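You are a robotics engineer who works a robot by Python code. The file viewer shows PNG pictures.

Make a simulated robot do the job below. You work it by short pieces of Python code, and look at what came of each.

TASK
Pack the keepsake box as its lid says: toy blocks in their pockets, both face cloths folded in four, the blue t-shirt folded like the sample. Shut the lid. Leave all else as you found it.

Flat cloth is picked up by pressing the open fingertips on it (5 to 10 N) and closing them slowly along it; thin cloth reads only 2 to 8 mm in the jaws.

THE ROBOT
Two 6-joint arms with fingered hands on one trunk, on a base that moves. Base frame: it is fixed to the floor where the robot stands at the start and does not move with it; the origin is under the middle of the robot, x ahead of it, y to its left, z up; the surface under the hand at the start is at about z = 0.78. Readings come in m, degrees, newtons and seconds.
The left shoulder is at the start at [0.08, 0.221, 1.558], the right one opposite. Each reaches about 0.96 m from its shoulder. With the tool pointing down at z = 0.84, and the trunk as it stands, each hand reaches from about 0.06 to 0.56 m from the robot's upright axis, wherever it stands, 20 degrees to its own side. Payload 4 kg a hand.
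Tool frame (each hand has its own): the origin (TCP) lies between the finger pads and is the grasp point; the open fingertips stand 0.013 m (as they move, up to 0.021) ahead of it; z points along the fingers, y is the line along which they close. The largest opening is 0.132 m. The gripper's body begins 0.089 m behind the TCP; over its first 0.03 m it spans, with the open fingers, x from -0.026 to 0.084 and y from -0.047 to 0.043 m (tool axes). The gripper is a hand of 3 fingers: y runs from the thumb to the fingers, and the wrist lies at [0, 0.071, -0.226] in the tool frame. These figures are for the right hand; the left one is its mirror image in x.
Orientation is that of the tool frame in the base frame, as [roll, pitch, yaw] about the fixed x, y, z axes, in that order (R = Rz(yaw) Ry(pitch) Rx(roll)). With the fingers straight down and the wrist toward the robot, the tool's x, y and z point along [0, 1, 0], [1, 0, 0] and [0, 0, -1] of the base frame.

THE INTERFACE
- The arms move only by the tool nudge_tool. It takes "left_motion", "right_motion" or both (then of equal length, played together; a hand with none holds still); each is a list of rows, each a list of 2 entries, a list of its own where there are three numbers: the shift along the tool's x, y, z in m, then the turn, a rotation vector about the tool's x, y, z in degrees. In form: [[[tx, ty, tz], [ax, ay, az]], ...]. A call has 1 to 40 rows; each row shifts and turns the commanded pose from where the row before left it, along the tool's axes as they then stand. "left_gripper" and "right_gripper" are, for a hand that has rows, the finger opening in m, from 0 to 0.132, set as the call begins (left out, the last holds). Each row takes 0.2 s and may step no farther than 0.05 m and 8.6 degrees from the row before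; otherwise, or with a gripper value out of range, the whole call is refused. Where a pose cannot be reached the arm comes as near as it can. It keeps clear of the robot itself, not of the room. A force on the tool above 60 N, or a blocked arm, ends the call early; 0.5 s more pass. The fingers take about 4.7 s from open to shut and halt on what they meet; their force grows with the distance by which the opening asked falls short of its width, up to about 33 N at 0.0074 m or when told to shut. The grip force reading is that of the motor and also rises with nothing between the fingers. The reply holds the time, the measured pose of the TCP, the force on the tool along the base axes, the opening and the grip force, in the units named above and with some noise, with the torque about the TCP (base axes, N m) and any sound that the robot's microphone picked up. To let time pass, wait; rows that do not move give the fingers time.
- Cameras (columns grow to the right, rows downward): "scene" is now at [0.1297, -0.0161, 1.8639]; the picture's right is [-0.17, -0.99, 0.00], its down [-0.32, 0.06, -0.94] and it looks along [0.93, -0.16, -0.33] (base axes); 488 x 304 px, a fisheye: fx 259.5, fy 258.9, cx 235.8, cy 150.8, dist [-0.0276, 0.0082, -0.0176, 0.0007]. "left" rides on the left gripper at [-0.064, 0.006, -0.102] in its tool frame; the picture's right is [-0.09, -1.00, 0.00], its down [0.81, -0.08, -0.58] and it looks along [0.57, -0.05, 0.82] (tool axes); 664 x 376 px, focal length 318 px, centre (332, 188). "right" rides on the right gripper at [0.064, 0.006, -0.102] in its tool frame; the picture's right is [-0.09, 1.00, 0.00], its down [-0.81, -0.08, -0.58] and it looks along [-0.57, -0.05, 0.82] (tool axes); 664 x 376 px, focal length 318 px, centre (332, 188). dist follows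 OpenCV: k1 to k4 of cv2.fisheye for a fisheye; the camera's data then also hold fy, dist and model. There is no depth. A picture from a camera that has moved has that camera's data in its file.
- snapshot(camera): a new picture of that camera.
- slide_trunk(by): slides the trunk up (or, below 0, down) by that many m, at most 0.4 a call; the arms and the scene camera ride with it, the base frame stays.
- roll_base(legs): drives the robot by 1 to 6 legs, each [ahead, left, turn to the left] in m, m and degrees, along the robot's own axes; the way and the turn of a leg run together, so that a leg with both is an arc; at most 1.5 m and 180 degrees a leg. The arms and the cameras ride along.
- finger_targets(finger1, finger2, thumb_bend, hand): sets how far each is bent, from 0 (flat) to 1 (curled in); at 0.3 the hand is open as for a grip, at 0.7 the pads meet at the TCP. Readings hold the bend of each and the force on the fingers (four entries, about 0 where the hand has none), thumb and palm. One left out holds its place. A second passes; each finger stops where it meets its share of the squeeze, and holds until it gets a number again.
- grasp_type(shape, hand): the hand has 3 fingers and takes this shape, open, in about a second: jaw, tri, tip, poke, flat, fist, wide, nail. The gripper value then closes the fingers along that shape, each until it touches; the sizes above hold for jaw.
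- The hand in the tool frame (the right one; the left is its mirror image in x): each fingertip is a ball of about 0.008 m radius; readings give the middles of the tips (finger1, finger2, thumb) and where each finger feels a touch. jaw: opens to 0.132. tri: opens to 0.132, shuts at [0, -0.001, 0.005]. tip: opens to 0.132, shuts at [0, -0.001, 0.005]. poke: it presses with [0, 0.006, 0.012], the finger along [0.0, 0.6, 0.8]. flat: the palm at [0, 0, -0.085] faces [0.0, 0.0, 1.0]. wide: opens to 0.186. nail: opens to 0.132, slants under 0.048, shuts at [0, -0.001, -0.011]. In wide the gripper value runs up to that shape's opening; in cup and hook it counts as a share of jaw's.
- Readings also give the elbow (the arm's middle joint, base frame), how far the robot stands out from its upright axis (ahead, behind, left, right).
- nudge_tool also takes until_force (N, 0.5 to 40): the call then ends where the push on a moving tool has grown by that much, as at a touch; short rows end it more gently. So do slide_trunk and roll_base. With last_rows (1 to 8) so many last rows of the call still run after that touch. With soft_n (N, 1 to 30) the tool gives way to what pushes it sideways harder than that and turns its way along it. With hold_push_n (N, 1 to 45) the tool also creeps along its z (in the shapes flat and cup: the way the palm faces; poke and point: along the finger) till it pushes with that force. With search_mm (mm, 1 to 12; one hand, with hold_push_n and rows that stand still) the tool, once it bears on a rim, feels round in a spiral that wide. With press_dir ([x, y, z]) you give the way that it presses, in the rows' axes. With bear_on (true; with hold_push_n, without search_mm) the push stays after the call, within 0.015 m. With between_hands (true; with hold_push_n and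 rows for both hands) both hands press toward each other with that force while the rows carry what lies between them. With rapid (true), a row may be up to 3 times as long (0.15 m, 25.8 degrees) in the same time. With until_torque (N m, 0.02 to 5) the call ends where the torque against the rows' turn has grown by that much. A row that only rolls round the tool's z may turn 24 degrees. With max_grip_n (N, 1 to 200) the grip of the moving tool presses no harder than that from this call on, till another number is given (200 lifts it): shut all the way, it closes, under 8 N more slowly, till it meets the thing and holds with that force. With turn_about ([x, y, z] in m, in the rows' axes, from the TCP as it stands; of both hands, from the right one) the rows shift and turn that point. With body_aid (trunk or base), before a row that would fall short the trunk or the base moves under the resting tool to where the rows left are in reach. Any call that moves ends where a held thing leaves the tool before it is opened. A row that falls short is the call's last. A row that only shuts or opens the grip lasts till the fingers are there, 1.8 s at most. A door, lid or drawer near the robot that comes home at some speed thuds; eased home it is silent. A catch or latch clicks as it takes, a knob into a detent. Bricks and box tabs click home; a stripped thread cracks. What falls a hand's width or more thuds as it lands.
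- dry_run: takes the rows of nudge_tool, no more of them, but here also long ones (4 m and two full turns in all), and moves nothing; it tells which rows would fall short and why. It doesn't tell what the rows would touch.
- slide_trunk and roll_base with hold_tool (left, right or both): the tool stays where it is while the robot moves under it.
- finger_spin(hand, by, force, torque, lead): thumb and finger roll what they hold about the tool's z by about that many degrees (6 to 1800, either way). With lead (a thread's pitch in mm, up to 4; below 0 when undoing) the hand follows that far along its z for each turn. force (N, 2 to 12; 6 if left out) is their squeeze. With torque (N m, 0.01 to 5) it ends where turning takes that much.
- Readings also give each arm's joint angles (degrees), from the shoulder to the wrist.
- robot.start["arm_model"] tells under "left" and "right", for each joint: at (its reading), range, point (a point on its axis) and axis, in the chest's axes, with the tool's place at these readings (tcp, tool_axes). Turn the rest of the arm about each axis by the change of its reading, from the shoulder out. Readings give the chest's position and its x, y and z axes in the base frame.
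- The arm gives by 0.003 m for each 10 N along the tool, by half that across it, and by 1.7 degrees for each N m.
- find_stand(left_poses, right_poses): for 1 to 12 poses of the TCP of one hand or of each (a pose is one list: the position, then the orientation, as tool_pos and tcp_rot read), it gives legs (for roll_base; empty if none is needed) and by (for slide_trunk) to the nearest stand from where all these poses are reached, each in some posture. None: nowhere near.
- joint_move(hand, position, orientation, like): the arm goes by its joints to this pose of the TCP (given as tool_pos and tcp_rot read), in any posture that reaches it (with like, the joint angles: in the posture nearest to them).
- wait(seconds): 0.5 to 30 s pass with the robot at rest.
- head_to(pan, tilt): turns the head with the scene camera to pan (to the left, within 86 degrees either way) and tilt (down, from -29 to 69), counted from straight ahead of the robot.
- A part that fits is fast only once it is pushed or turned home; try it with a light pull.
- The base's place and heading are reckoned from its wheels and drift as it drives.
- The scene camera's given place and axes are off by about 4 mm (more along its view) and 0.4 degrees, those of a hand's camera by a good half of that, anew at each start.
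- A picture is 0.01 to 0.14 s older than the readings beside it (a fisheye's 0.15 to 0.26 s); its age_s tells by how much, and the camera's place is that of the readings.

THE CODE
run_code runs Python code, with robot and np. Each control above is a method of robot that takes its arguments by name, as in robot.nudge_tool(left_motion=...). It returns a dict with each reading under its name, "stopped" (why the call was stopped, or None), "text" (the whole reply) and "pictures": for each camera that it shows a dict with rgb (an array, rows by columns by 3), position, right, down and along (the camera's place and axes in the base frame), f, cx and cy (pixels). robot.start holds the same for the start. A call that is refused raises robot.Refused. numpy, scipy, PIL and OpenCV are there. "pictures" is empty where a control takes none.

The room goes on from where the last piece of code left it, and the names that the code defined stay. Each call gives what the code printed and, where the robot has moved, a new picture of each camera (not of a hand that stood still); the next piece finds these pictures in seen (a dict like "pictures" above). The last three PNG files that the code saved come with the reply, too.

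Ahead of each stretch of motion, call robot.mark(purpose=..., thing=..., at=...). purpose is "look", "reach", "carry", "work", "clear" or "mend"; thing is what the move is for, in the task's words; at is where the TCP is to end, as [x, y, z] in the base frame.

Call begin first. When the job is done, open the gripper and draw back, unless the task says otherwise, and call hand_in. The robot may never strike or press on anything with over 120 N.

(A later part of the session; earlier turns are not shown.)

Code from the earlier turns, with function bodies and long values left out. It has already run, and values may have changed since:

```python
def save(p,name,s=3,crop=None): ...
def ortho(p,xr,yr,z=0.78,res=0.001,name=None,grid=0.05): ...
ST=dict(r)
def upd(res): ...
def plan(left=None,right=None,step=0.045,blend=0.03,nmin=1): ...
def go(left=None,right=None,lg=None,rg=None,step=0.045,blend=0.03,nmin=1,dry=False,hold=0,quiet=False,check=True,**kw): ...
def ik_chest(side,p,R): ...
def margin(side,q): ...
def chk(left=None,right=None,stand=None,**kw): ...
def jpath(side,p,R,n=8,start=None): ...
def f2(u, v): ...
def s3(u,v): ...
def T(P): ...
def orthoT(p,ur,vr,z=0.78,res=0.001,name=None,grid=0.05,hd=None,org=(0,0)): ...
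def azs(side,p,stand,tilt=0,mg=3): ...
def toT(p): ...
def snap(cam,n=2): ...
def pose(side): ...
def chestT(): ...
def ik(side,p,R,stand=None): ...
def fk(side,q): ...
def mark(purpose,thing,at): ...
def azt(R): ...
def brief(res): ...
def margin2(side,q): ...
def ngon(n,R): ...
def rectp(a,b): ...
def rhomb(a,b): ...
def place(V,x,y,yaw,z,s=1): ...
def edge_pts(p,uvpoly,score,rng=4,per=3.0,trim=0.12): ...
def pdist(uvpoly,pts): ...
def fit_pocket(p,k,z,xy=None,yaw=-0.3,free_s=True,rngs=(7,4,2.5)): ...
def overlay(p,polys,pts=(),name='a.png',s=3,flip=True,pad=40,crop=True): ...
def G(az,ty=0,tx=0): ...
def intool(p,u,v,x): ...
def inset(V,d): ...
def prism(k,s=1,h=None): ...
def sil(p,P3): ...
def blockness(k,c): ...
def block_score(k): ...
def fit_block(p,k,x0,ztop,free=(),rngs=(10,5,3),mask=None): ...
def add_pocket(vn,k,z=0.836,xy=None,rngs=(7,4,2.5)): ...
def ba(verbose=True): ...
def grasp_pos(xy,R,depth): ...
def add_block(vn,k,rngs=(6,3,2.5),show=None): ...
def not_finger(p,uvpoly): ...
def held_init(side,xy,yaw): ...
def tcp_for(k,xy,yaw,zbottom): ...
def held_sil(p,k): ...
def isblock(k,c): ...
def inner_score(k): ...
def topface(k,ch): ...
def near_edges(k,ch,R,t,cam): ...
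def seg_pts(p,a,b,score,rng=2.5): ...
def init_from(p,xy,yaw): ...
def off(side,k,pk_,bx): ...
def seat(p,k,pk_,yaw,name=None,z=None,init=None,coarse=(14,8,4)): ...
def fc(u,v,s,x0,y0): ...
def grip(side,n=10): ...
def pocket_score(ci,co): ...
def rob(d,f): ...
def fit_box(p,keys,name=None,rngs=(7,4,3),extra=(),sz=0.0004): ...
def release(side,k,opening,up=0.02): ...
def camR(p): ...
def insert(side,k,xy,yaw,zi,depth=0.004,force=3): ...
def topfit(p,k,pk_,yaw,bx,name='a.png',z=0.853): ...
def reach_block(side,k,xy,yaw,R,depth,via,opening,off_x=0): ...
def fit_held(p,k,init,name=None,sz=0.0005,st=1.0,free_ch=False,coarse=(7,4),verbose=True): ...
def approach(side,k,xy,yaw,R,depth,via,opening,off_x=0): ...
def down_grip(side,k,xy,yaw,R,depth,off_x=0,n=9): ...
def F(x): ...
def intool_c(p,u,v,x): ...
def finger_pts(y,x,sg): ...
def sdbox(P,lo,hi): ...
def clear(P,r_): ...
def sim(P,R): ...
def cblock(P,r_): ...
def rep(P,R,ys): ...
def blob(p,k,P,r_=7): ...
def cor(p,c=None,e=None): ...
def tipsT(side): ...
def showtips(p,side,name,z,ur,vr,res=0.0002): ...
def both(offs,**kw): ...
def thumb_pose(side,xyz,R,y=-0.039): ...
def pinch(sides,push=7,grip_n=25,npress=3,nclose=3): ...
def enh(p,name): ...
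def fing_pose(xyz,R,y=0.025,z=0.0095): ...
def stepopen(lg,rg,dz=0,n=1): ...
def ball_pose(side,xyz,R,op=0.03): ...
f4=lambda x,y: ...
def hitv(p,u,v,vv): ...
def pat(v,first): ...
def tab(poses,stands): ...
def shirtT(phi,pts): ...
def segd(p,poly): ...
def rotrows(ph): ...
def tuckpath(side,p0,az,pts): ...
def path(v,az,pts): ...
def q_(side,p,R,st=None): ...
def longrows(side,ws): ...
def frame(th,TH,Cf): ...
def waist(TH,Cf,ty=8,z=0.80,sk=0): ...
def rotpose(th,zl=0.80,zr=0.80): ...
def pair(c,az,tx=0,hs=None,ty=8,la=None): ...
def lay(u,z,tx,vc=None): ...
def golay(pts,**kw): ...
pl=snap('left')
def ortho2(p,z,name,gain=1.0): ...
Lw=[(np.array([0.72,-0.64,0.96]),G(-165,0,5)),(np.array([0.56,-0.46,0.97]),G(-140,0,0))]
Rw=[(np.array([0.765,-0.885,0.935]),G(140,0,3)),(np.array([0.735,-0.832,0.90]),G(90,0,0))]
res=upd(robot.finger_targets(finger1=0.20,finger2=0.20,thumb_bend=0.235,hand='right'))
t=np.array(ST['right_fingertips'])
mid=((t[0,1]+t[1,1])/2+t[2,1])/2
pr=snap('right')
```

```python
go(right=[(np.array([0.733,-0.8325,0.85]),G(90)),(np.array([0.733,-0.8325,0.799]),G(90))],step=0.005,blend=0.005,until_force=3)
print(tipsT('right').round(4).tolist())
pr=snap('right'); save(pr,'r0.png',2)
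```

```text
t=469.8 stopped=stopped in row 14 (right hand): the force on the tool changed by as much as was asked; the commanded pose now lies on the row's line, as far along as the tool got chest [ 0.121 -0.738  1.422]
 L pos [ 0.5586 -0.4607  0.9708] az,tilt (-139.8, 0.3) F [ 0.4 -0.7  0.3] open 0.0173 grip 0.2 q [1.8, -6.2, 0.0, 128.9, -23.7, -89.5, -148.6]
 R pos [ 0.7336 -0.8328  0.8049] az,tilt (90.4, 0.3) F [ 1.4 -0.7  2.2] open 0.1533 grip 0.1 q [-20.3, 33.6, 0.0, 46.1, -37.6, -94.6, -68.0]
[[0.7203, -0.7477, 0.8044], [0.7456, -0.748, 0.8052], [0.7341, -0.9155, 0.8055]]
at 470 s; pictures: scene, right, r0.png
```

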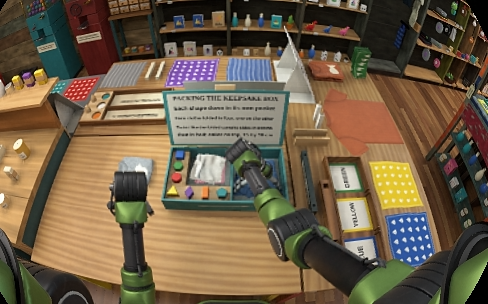

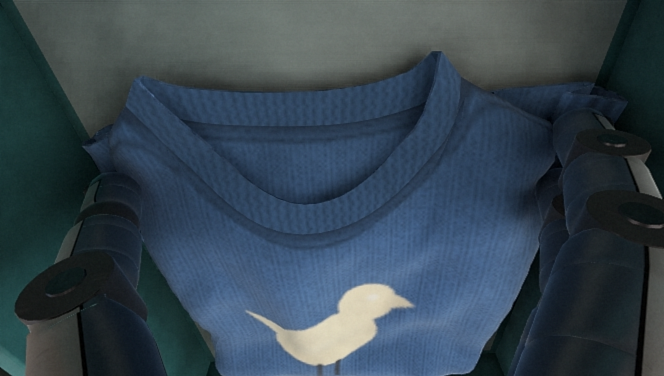

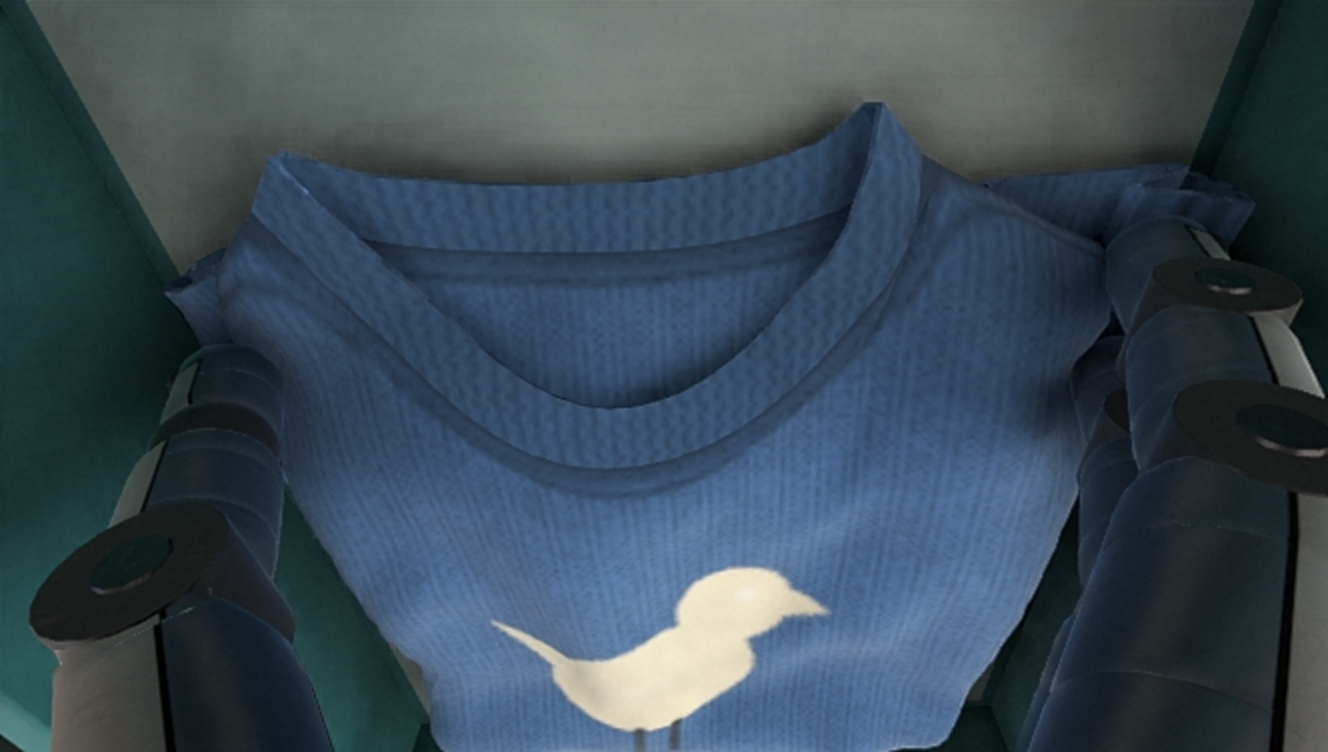

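```python
P,R=pose('right')
upd(robot.nudge_tool(right_motion=[[[0,0,-0.0015],[0,0,0]]]))
res=upd(robot.finger_targets(finger1=0.38,finger2=0.38,thumb_bend=0.335,hand='right')); brief(res); print(ST['right_bend'],tipsT('right').round(4).tolist())
pr=snap('right'); save(pr,'r0.png',2); ortho2(pr,0.80,'r2.png',1.2)
```

```text
t=472.0 stopped=None chest [ 0.121 -0.738  1.422]
 L pos [ 0.5583 -0.4607  0.971 ] az,tilt (-139.8, 0.3) F [ 0.4 -0.9  0.3] open 0.0173 grip 0.0 q [1.8, -6.2, 0.0, 128.9, -23.7, -89.5, -148.6]
 R pos [ 0.7328 -0.8323  0.8068] az,tilt (90.4, 0.3) F [ 1.  -0.8  2.6] open 0.1195 grip 0.1 q [-20.4, 33.4, 0.0, 46.7, -37.6, -95.0, -68.2]
[0.38, 0.36, 0.33] [[0.7198, -0.7699, 0.8016], [0.7443, -0.7681, 0.8013], [0.7334, -0.9058, 0.8047]]
at 472 s; pictures: scene, right, r0.png, r2.png
```

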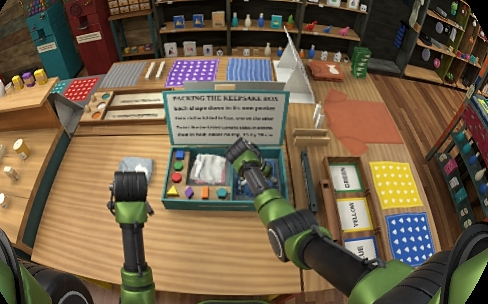

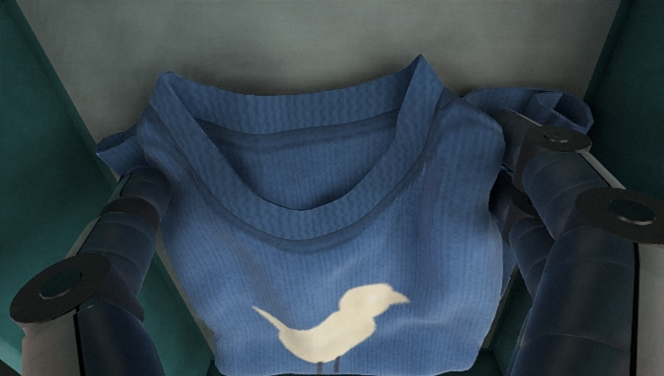

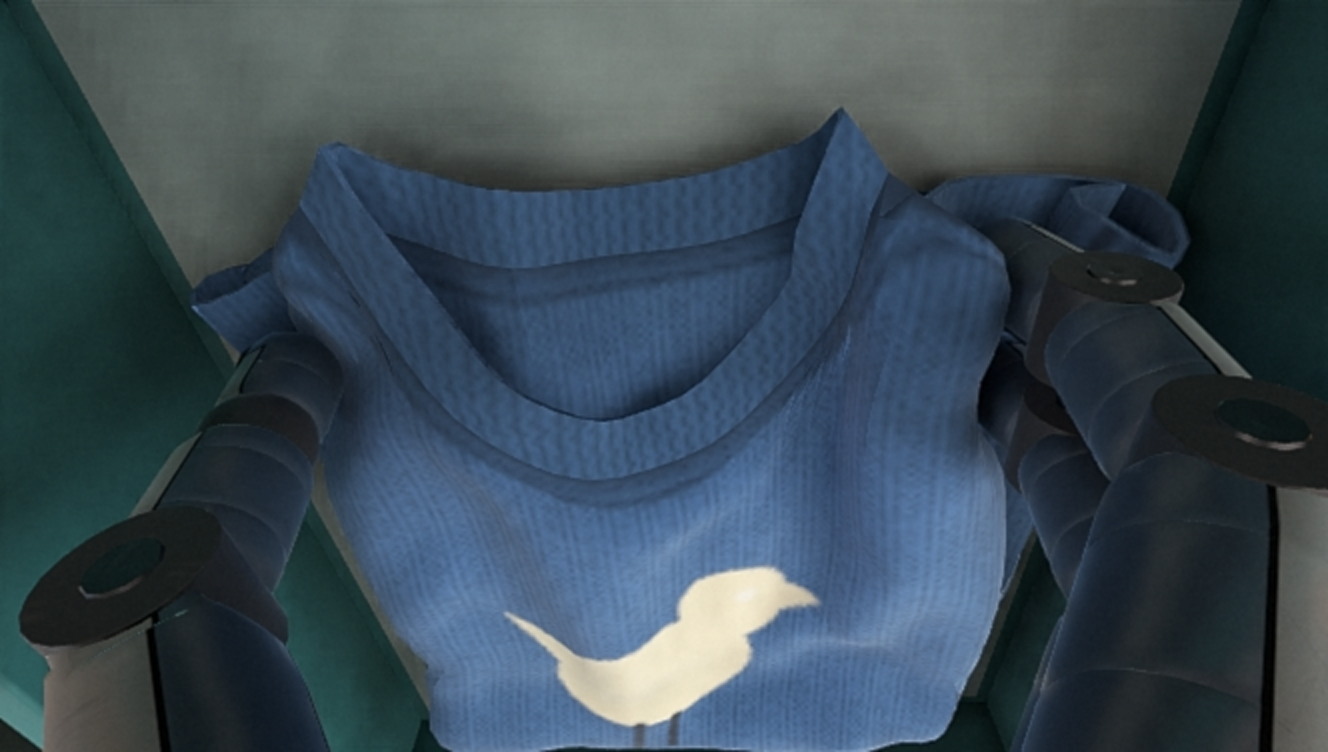

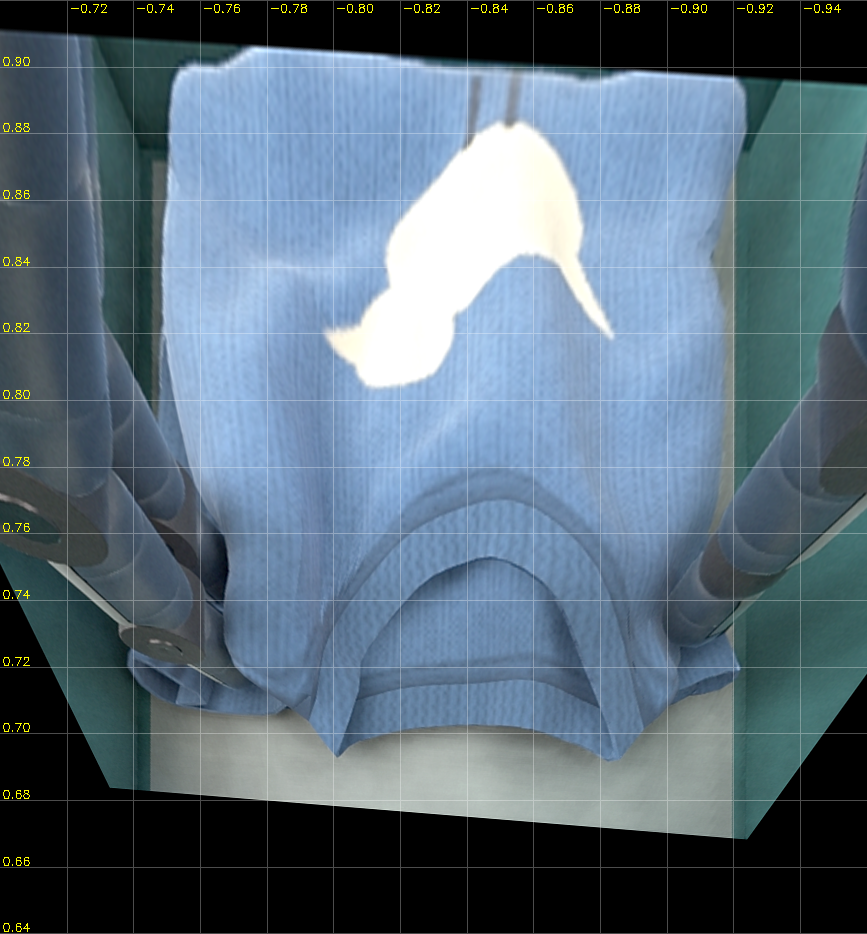

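```python
def about_thumb(R,dz=0,dv=0):
    T=tipsT('right')[2]+[0,dv,dz]; return (T-R.apply(ST['right_fingertips'][2]),R)
go(right=[about_thumb(G(90,0,-6),0.0005)],step=0.006,quiet=True)
res=upd(robot.finger_targets(finger1=0.21,finger2=0.21,hand='right')); brief(res); print(ST['right_bend'],tipsT('right').round(4).tolist())
p,R=about_thumb(G(90,0,2.2)); print([ (p+R.apply(t)).round(4).tolist() for t in ST['right_fingertips']])
pr=snap('right'); save(pr,'r0.png',2)
```

```text
t=475.4 stopped=None chest [ 0.121 -0.738  1.422]
 L pos [ 0.5584 -0.4608  0.971 ] az,tilt (-139.8, 0.3) F [ 0.4 -0.6  0.1] open 0.0173 grip 0.1 q [1.8, -6.2, 0.0, 128.9, -23.7, -89.5, -148.6]
 R pos [ 0.733  -0.8337  0.8152] az,tilt (89.9, 6.0) F [ 0.5 -1.4  1.1] open 0.1393 grip 0.2 q [-17.8, 30.6, 0.0, 54.0, -32.3, -95.3, -72.1]
[0.23, 0.22, 0.33] [[0.7216, -0.753, 0.8221], [0.7452, -0.7517, 0.8223], [0.733, -0.9058, 0.8049]]
[[0.7213, -0.7521, 0.8001], [0.7449, -0.7507, 0.8001], [0.733, -0.9058, 0.8049]]
at 475 s; pictures: scene, right, r0.png
```

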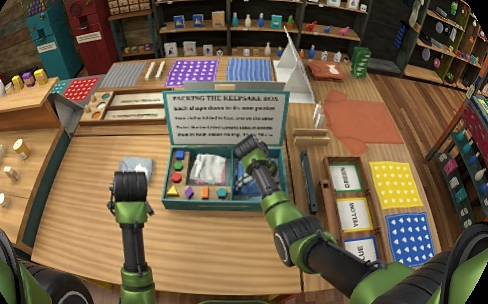

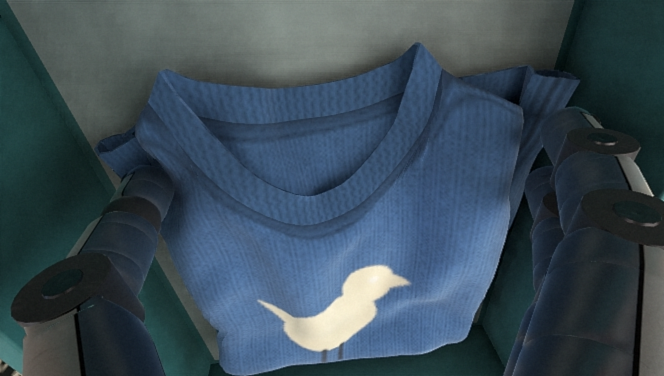

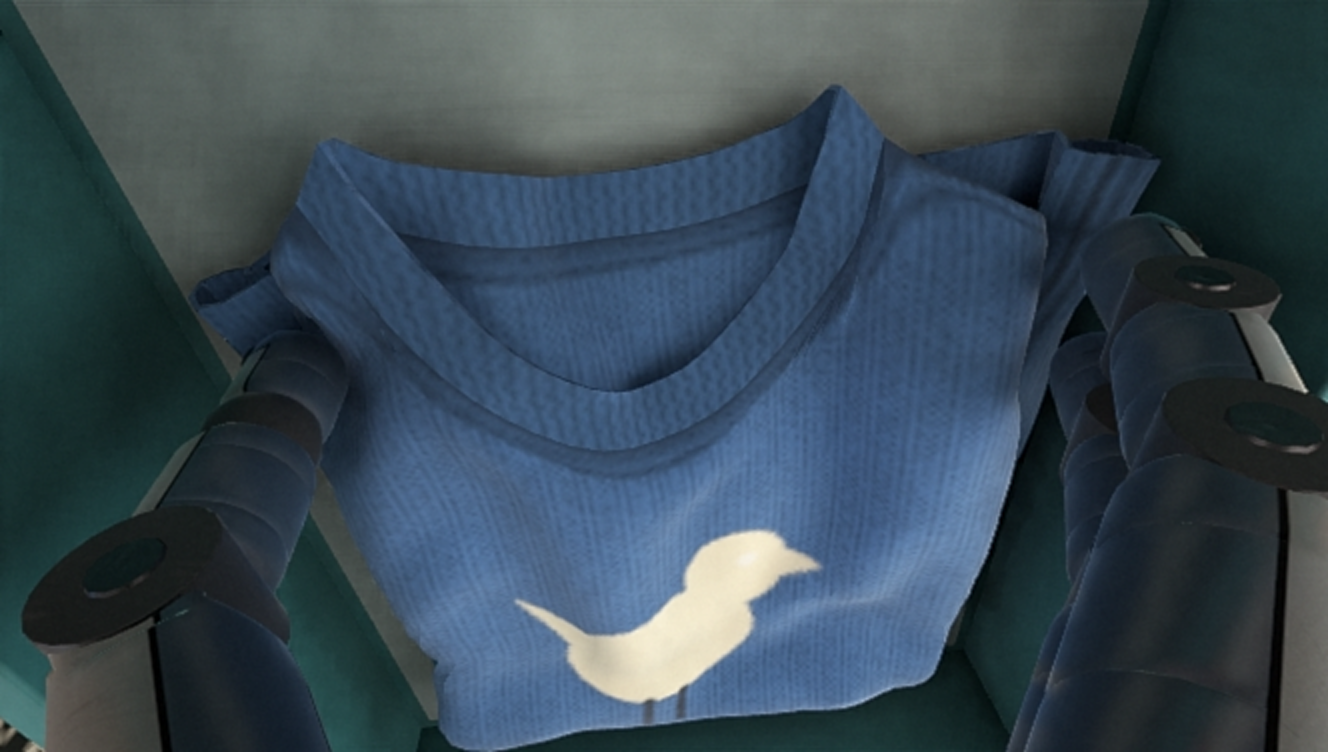

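```python
T=tipsT('right')[2].copy()+[0,0.001,0]; th=np.array(ST['right_fingertips'][2])
W=[(T-G(90,0,tx).apply(th),G(90,0,tx)) for tx in (-3,0,2,3.4)]
go(right=W,step=0.002,blend=0.001,until_force=3)
print(tipsT('right').round(4).tolist(),ST['right_wrist_torque'])
pr=snap('right'); save(pr,'r0.png',2)
```

```text
t=481.5 stopped=stopped in row 28 (right hand): the force on the tool changed by as much as was asked; the commanded pose now lies on the row's line, as far along as the tool got chest [ 0.121 -0.738  1.422]
 L pos [ 0.5585 -0.4607  0.9709] az,tilt (-139.8, 0.3) F [ 0.5 -0.9  0.2] open 0.0173 grip 0.1 q [1.8, -6.2, 0.0, 128.9, -23.7, -89.5, -148.6]
 R pos [ 0.7334 -0.8323  0.8049] az,tilt (89.8, 2.6) F [ 1.  -1.4  2.3] open 0.1412 grip 0.1 q [-21.2, 34.8, 0.0, 43.4, -39.2, -95.1, -66.2]
[[0.7223, -0.7476, 0.7997], [0.7459, -0.7486, 0.8], [0.7332, -0.9031, 0.805]] [0.09, 0.21, -0.07]
at 481 s; pictures: scene, right, r0.png
```

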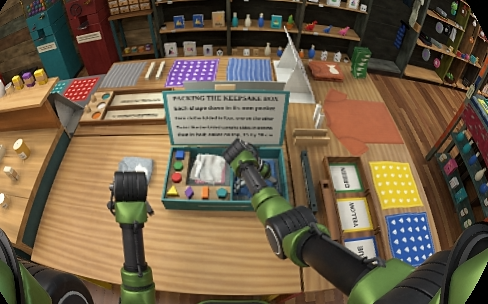

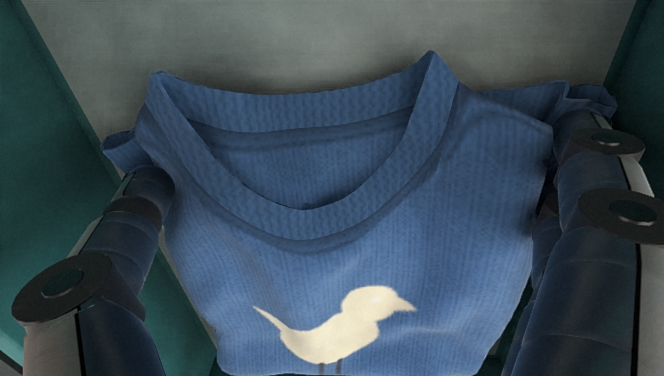

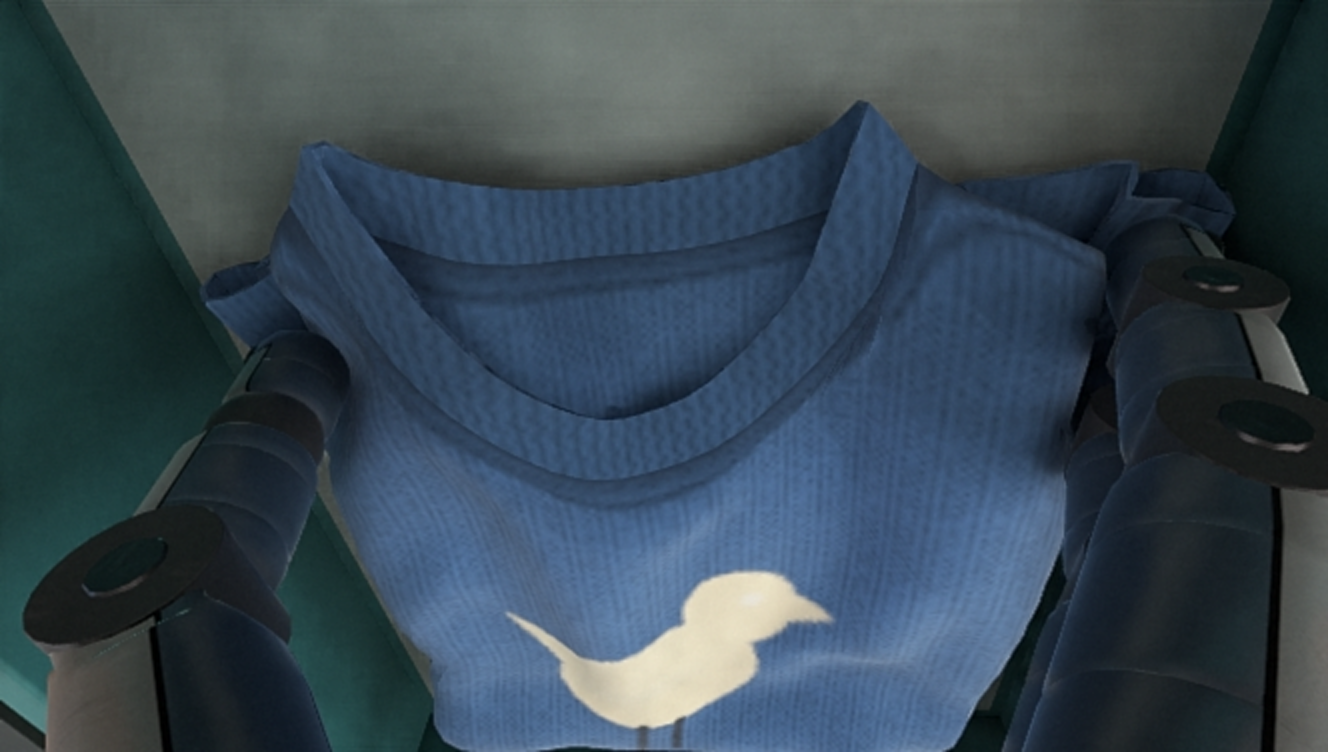

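```python
res=upd(robot.finger_targets(finger1=0.26,finger2=0.26,hand='right')); brief(res); print(ST['right_bend'],tipsT('right').round(4).tolist(),ST['right_wrist_torque'])
if ST['right_wrist_force'][2]>7:
    go(right=[about_thumb(G(90,0,1.9),0.0003)],step=0.004)
res=upd(robot.finger_targets(finger1=0.385,finger2=0.385,hand='right')); brief(res); print(ST['right_bend'],tipsT('right').round(4).tolist(),ST['right_wrist_torque'])
pr=snap('right'); save(pr,'r0.png',2); ortho2(pr,0.80,'r2.png',1.2)
```

```text
t=482.3 stopped=None chest [ 0.12  -0.738  1.422]
 L pos [ 0.5582 -0.4605  0.9709] az,tilt (-139.8, 0.3) F [ 0.4 -0.8  0.3] open 0.0173 grip 0.0 q [1.8, -6.2, 0.0, 128.8, -23.7, -89.5, -148.6]
 R pos [ 0.7338 -0.8309  0.8056] az,tilt (89.9, 2.7) F [1.  0.2 3.6] open 0.1381 grip 0.1 q [-21.3, 35.2, 0.0, 42.8, -39.3, -95.1, -66.0]
[0.23, 0.22, 0.33] [[0.722, -0.7499, 0.7994], [0.746, -0.7496, 0.799], [0.7337, -0.9016, 0.8058]] [0.28, 0.32, -0.05]
t=483.9 stopped=None chest [ 0.12  -0.737  1.422]
 L pos [ 0.5582 -0.4603  0.9709] az,tilt (-139.8, 0.3) F [ 0.5 -0.6  0.3] open 0.0173 grip 0.1 q [1.8, -6.2, 0.0, 128.8, -23.7, -89.5, -148.6]
 R pos [ 0.7341 -0.83    0.8065] az,tilt (89.8, 2.5) F [1.6 1.9 4.5] open 0.1246 grip 0.1 q [-21.3, 35.0, 0.0, 43.2, -39.1, -95.2, -66.1]
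[0.34, 0.32, 0.33] [[0.7226, -0.762, 0.7991], [0.7464, -0.7593, 0.7988], [0.7338, -0.9008, 0.8065]] [0.36, 0.36, -0.06]
at 484 s; pictures: scene, right, r0.png, r2.png
```

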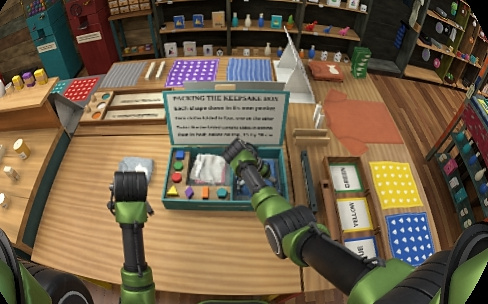

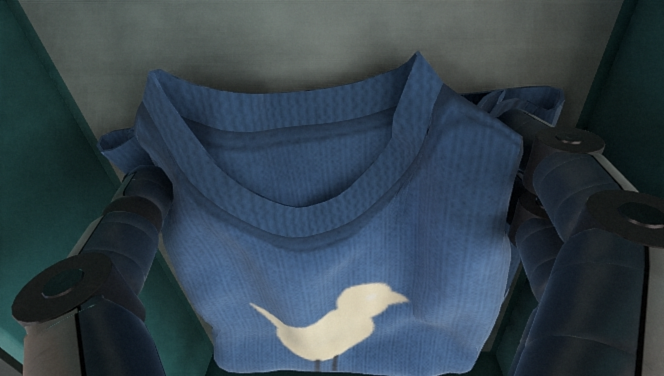

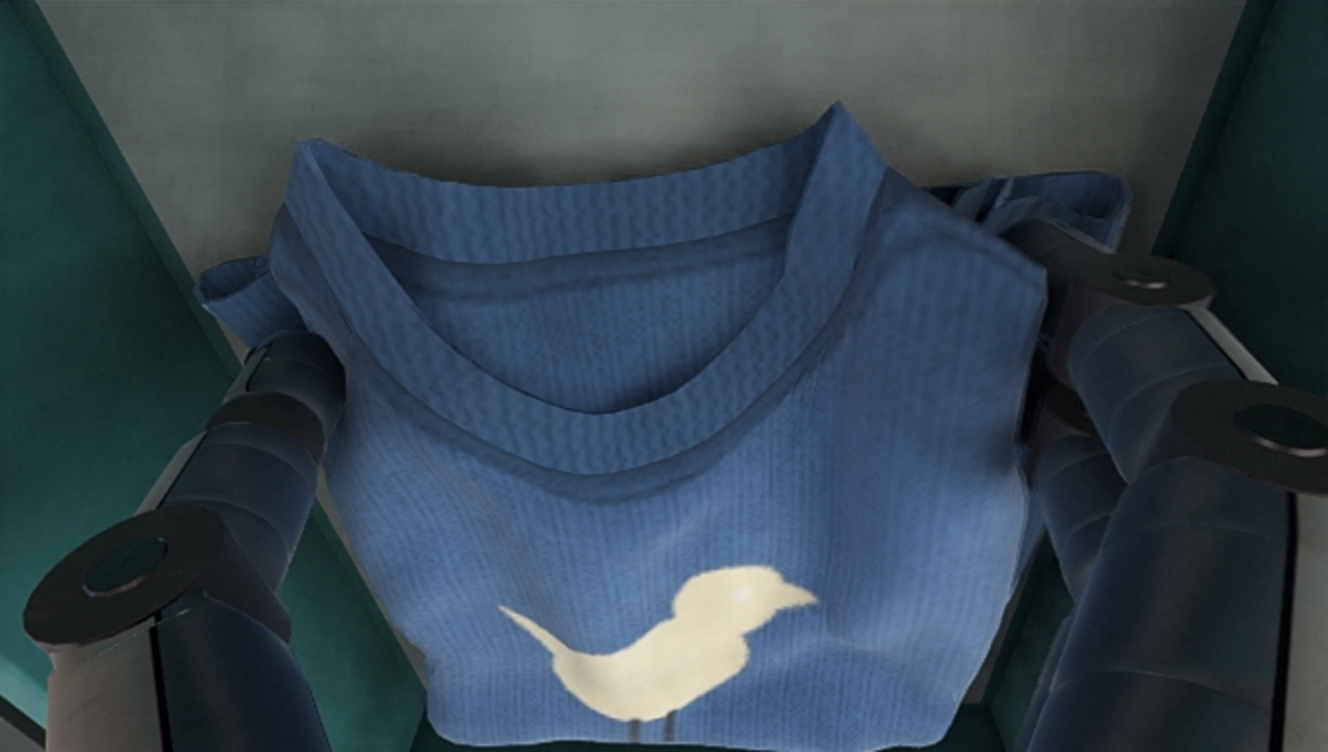

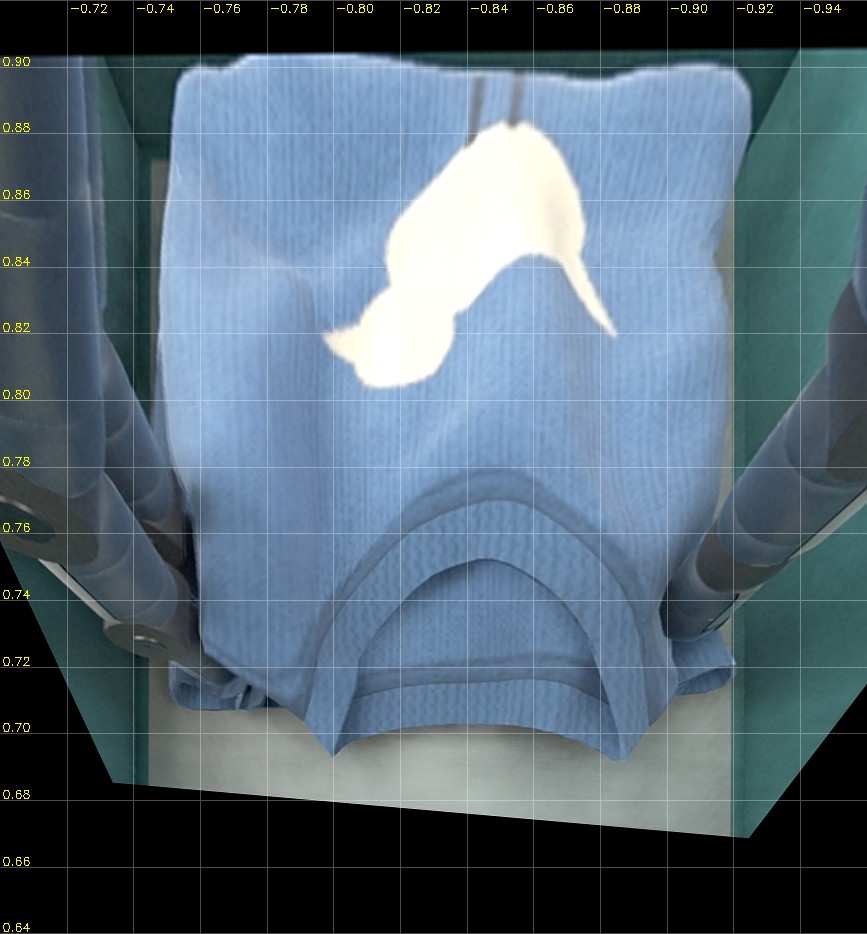

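```python
tf=np.mean(ST['right_fingertips'][:2],0); T=tipsT('right')[:2].mean(0); R=G(90,0,1.7)
go(right=[(T+[0,-0.001,-0.0005]-R.apply(tf),R)],step=0.004)
res=upd(robot.finger_targets(finger1=0.42,finger2=0.42,thumb_bend=0.365,hand='right')); brief(res); print(ST['right_bend'],tipsT('right').round(4).tolist(),ST['right_wrist_torque'])
pr=snap('right'); save(pr,'r0.png',2); ortho2(pr,0.80,'r2.png',1.2)
```

```text
t=485.0 stopped=None chest [ 0.12  -0.737  1.422]
 L pos [ 0.5582 -0.4603  0.9709] az,tilt (-139.8, 0.3) F [ 0.6 -0.4  0.2] open 0.0173 grip 0.0 q [1.8, -6.2, 0.0, 128.8, -23.7, -89.5, -148.6]
 R pos [ 0.7339 -0.8308  0.806 ] az,tilt (89.9, 1.9) F [0.9 1.7 4.7] open 0.1214 grip 0.0 q [-21.0, 34.6, 0.0, 44.0, -38.7, -95.0, -66.5]
t=485.8 stopped=None chest [ 0.12  -0.737  1.422]
 L pos [ 0.5582 -0.4604  0.971 ] az,tilt (-139.8, 0.3) F [ 0.7 -1.   0.3] open 0.0173 grip 0.0 q [1.8, -6.2, 0.0, 128.8, -23.7, -89.5, -148.6]
 R pos [ 0.7341 -0.8311  0.8063] az,tilt (89.9, 1.9) F [1.4 1.6 5.7] open 0.1113 grip 0.0 q [-21.0, 34.6, 0.0, 44.2, -38.7, -95.0, -66.5]
[0.39, 0.39, 0.35] [[0.722, -0.7725, 0.8001], [0.7463, -0.7723, 0.8004], [0.7345, -0.8981, 0.8048]] [0.25, 0.27, -0.05]
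at 486 s; pictures: scene, right, r0.png, r2.png
```

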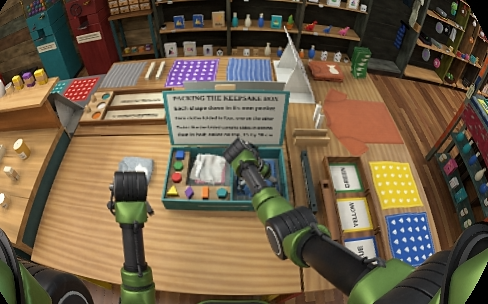

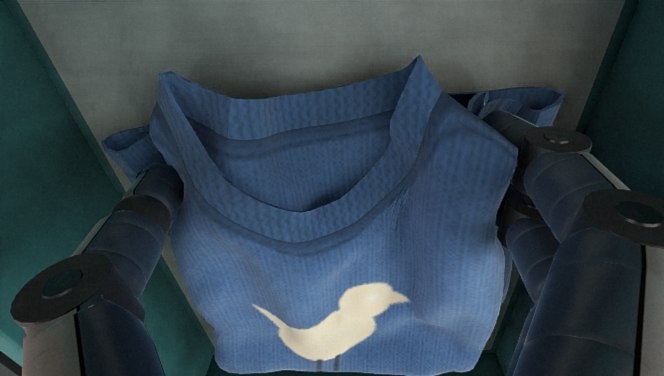

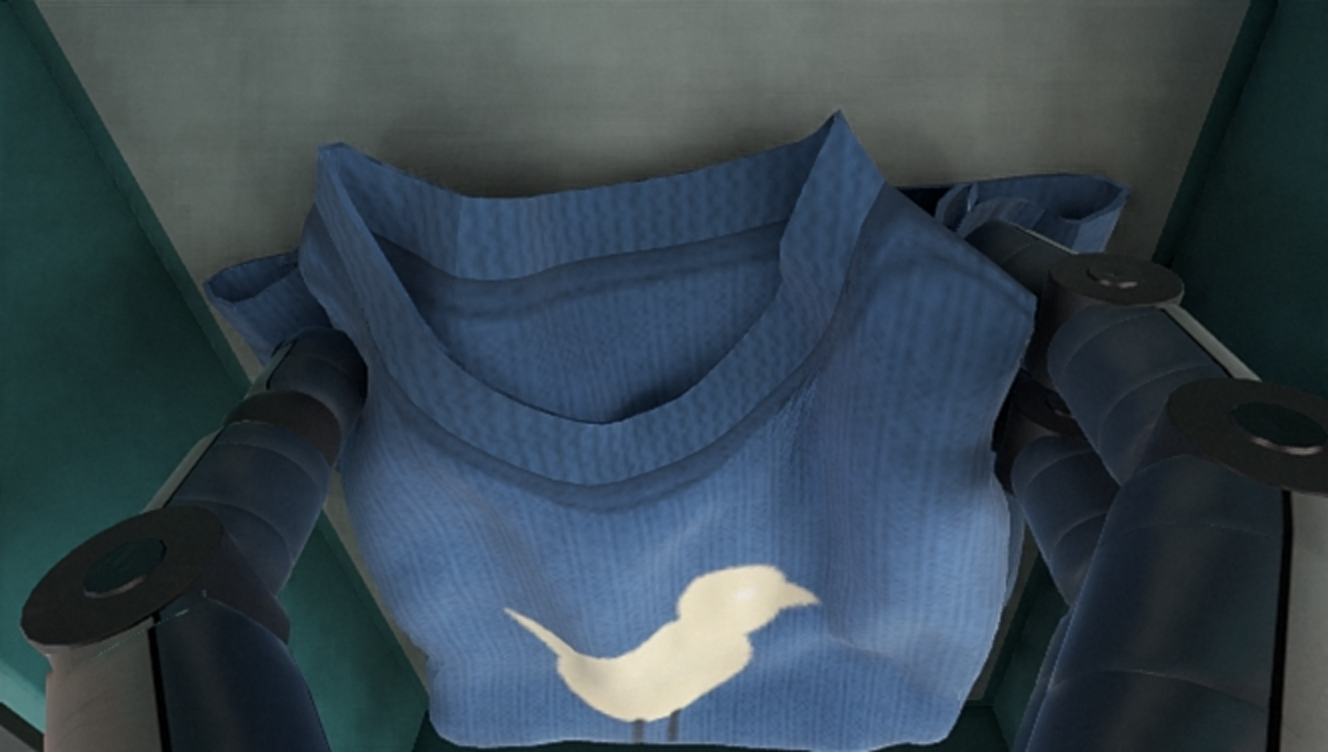

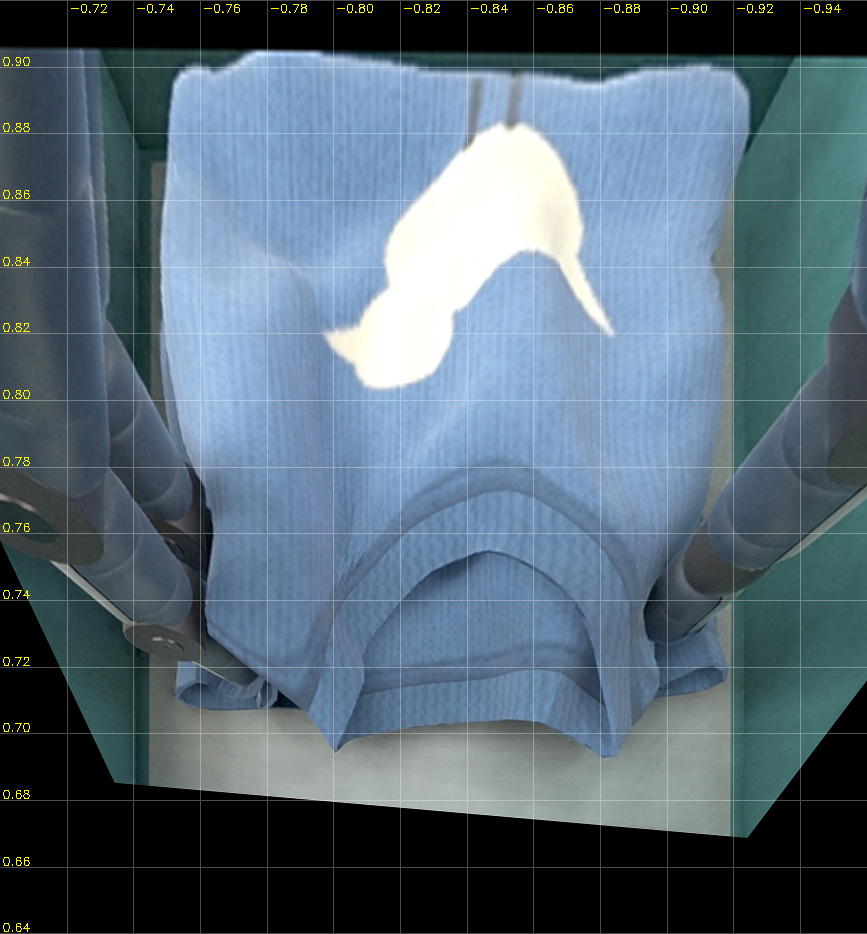

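```python
P,R=pose('right')
go(right=[(P+[0,0,0.014],G(90,0,0.5))],step=0.006,quiet=True)
res=upd(robot.finger_targets(finger1=0.29,finger2=0.29,thumb_bend=0.30,hand='right'))
mark('clear','blue t-shirt',[0.735,-0.832,0.895])
go(right=[(np.array([0.735,-0.832,0.895]),G(90))],step=0.015)
pr=snap('right'); save(pr,'r0.png',2); ortho2(pr,0.80,'r2.png',1.2)
ps=snap('scene',6); save(ps,'s.png',3)
```

```text
t=490.6 stopped=None chest [ 0.121 -0.738  1.422]
 L pos [ 0.5585 -0.4607  0.9709] az,tilt (-139.8, 0.3) F [ 0.6 -0.7  0.2] open 0.0173 grip 0.1 q [1.8, -6.2, 0.0, 128.9, -23.7, -89.5, -148.6]
 R pos [ 0.7349 -0.8324  0.8947] az,tilt (89.9, 0.1) F [ 1.2 -0.5 -0.6] open 0.1364 grip 0.1 q [-20.2, 30.9, 0.0, 65.8, -39.3, -108.0, -78.4]
at 491 s; pictures: scene, right, r0.png, r2.png, s.png
```

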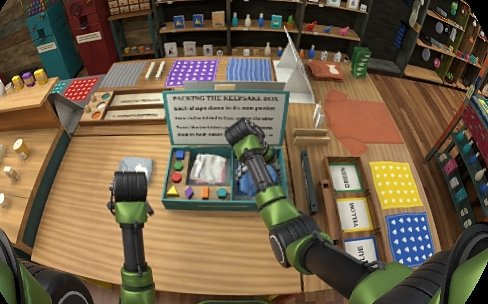

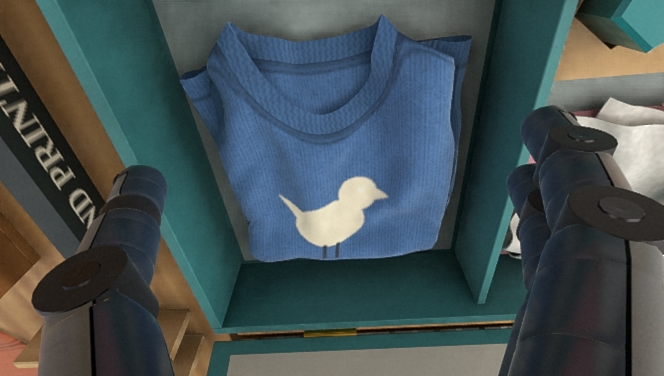

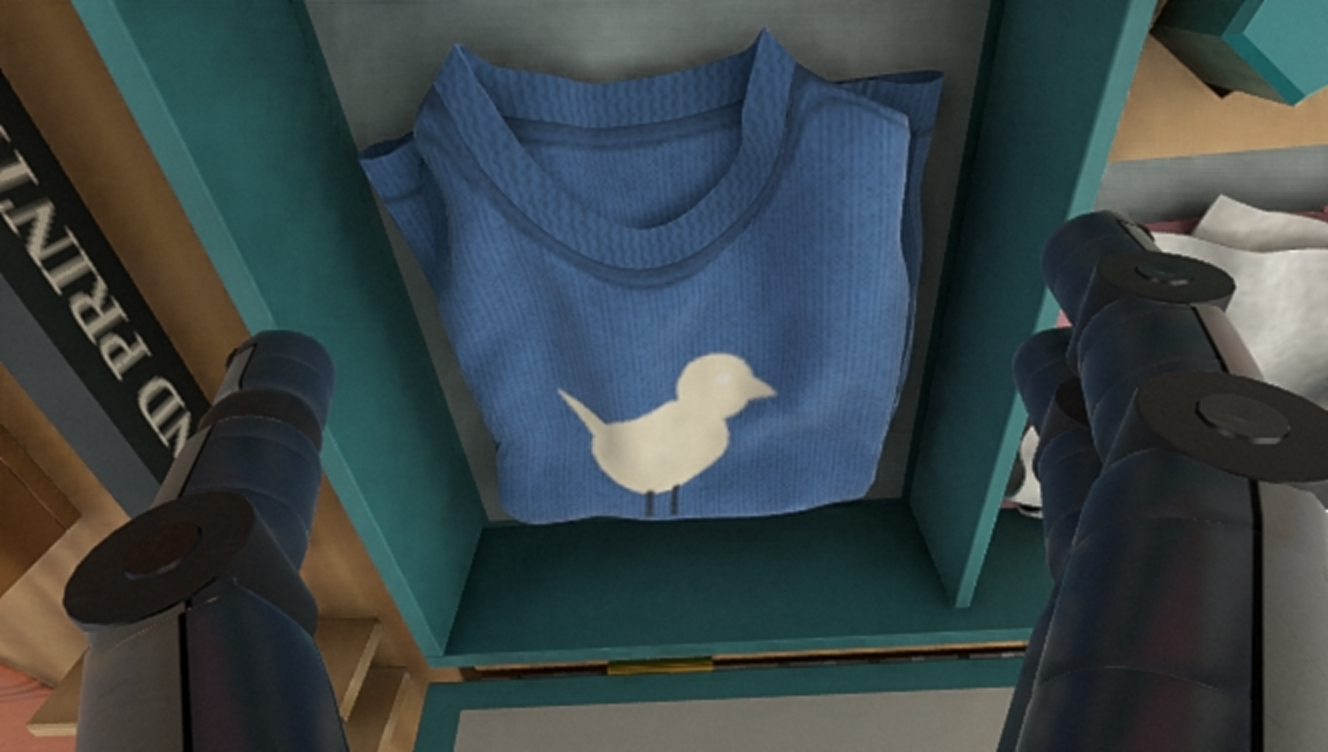

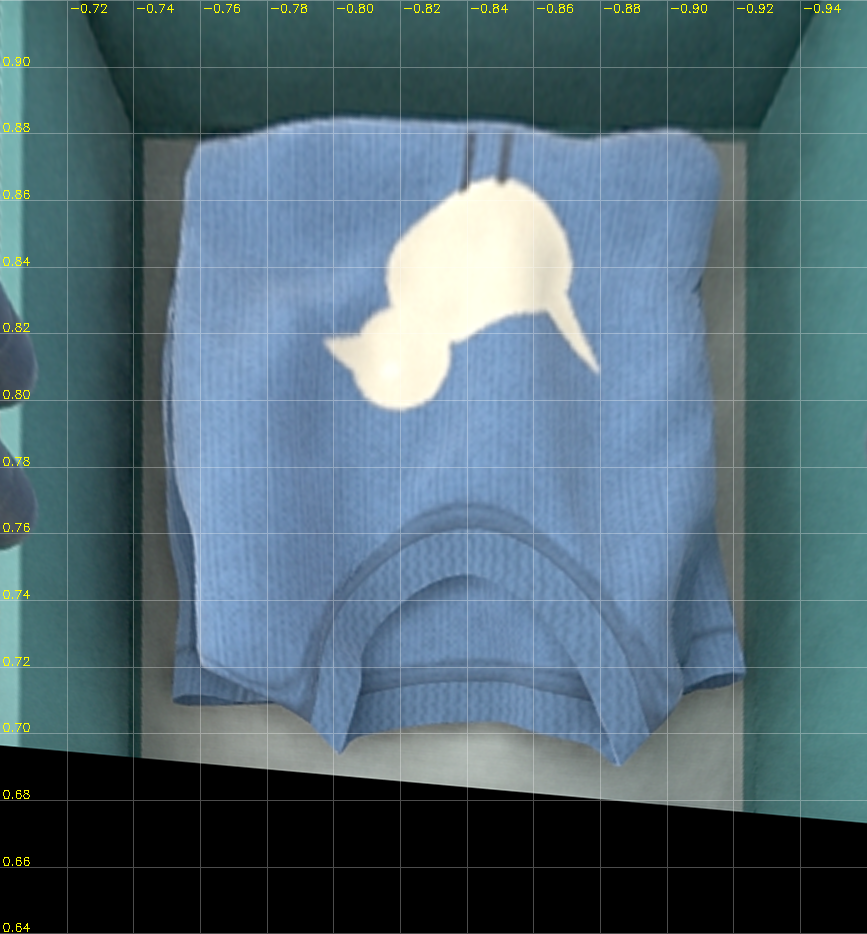

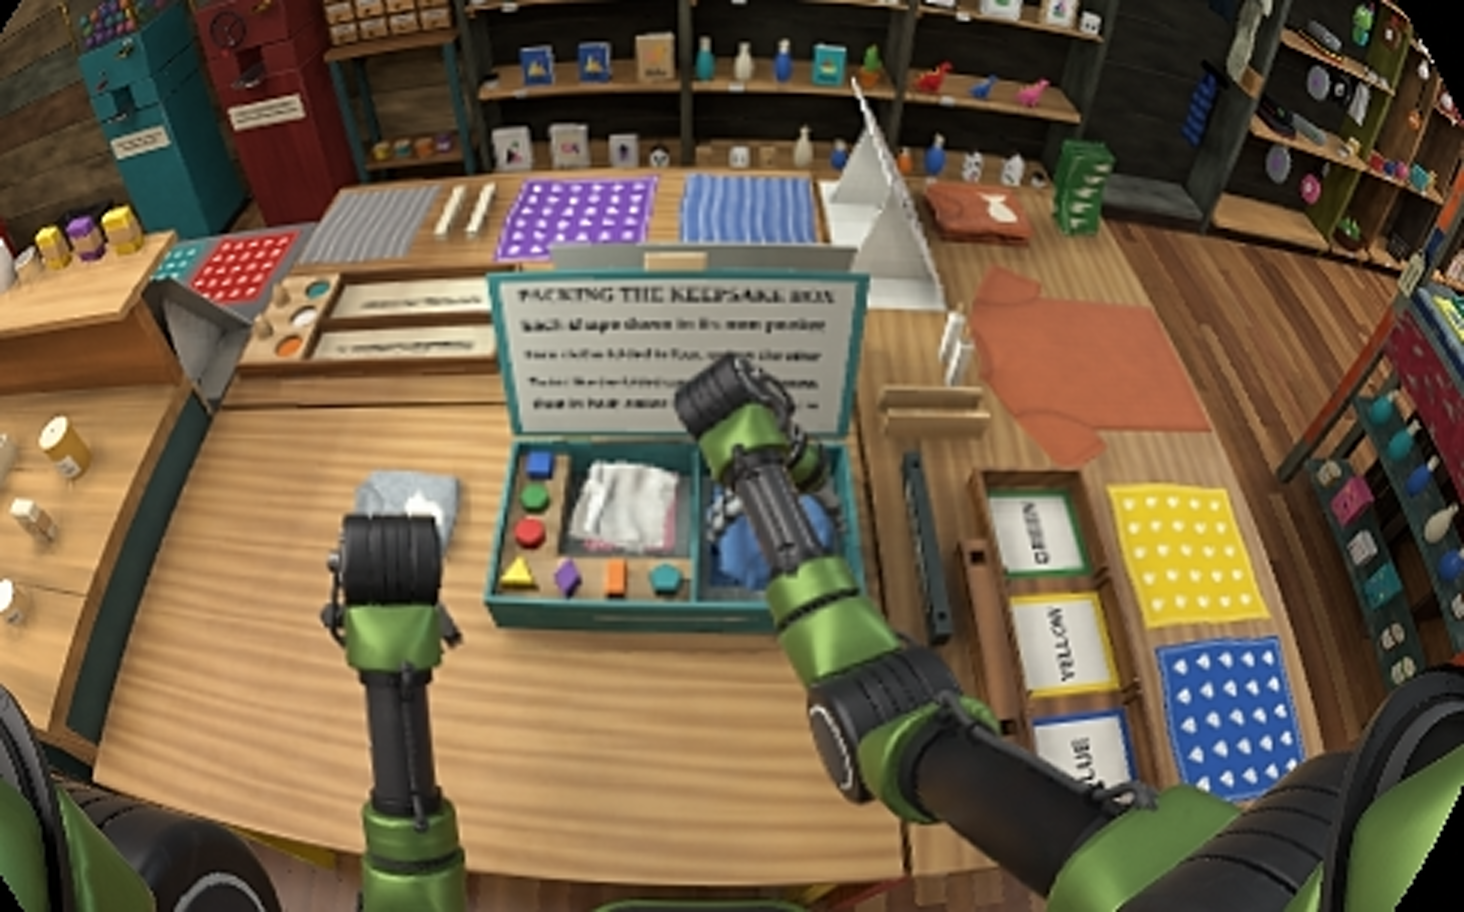

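```python
mark('mend','blue t-shirt',[0.726,-0.833,0.806])
res=upd(robot.finger_targets(finger1=0.23,finger2=0.23,thumb_bend=0.26,hand='right')); th=np.array(ST['right_fingertips'][2]); print(ST['right_fingertips'])
R=G(90,0,-3.5)
W=[(np.array([0.726,-0.9145,z])-R.apply(th),R) for z in (0.865,0.815)]
print([ (W[1][0]+R.apply(t)).round(4).tolist() for t in ST['right_fingertips']])
go(right=W,step=0.012,until_force=4)
go(right=[(np.array([0.726,-0.9145,0.796])-R.apply(th),R)],step=0.004,until_force=3)
print(tipsT('right').round(4).tolist(),ST['right_wrist_torque'])
pr=snap('right'); save(pr,'r0.png',2)
```

```text
[[0.0124, 0.0805, 0.0021], [-0.0117, 0.0808, 0.0013], [-0.0004, -0.079, 0.0015]]
[[0.7132, -0.7553, 0.8241], [0.7373, -0.755, 0.825], [0.726, -0.9145, 0.815]]
t=495.0 stopped=None chest [ 0.121 -0.738  1.422]
 L pos [ 0.5585 -0.4607  0.9709] az,tilt (-139.8, 0.3) F [ 0.6 -0.7  0.4] open 0.0173 grip 0.0 q [1.8, -6.2, 0.0, 128.9, -23.7, -89.5, -148.6]
 R pos [ 0.726  -0.8359  0.8212] az,tilt (89.9, 3.1) F [ 0.5 -0.9  0.4] open 0.1459 grip 0.1 q [-18.9, 29.7, 0.0, 56.0, -34.8, -97.9, -72.1]
t=496.8 stopped=stopped in row 6 (right hand): the force on the tool changed by as much as was asked; the commanded pose now lies on the row's line, as far along as the tool got chest [ 0.121 -0.738  1.422]
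 L pos [ 0.5588 -0.4608  0.9709] az,tilt (-139.8, 0.3) F [ 0.4 -0.7  0.4] open 0.0173 grip 0.1 q [1.8, -6.2, 0.0, 128.9, -23.7, -89.5, -148.6]
 R pos [ 0.7262 -0.8358  0.8074] az,tilt (89.9, 3.4) F [ 0.8 -0.6  1.8] open 0.1465 grip 0.1 q [-18.9, 29.9, 0.0, 53.4, -34.6, -95.5, -70.5]
[[0.7139, -0.7553, 0.81], [0.738, -0.7551, 0.8109], [0.7257, -0.9152, 0.8001]] [0.0, 0.11, -0.03]
at 497 s; pictures: scene, right, r0.png
```

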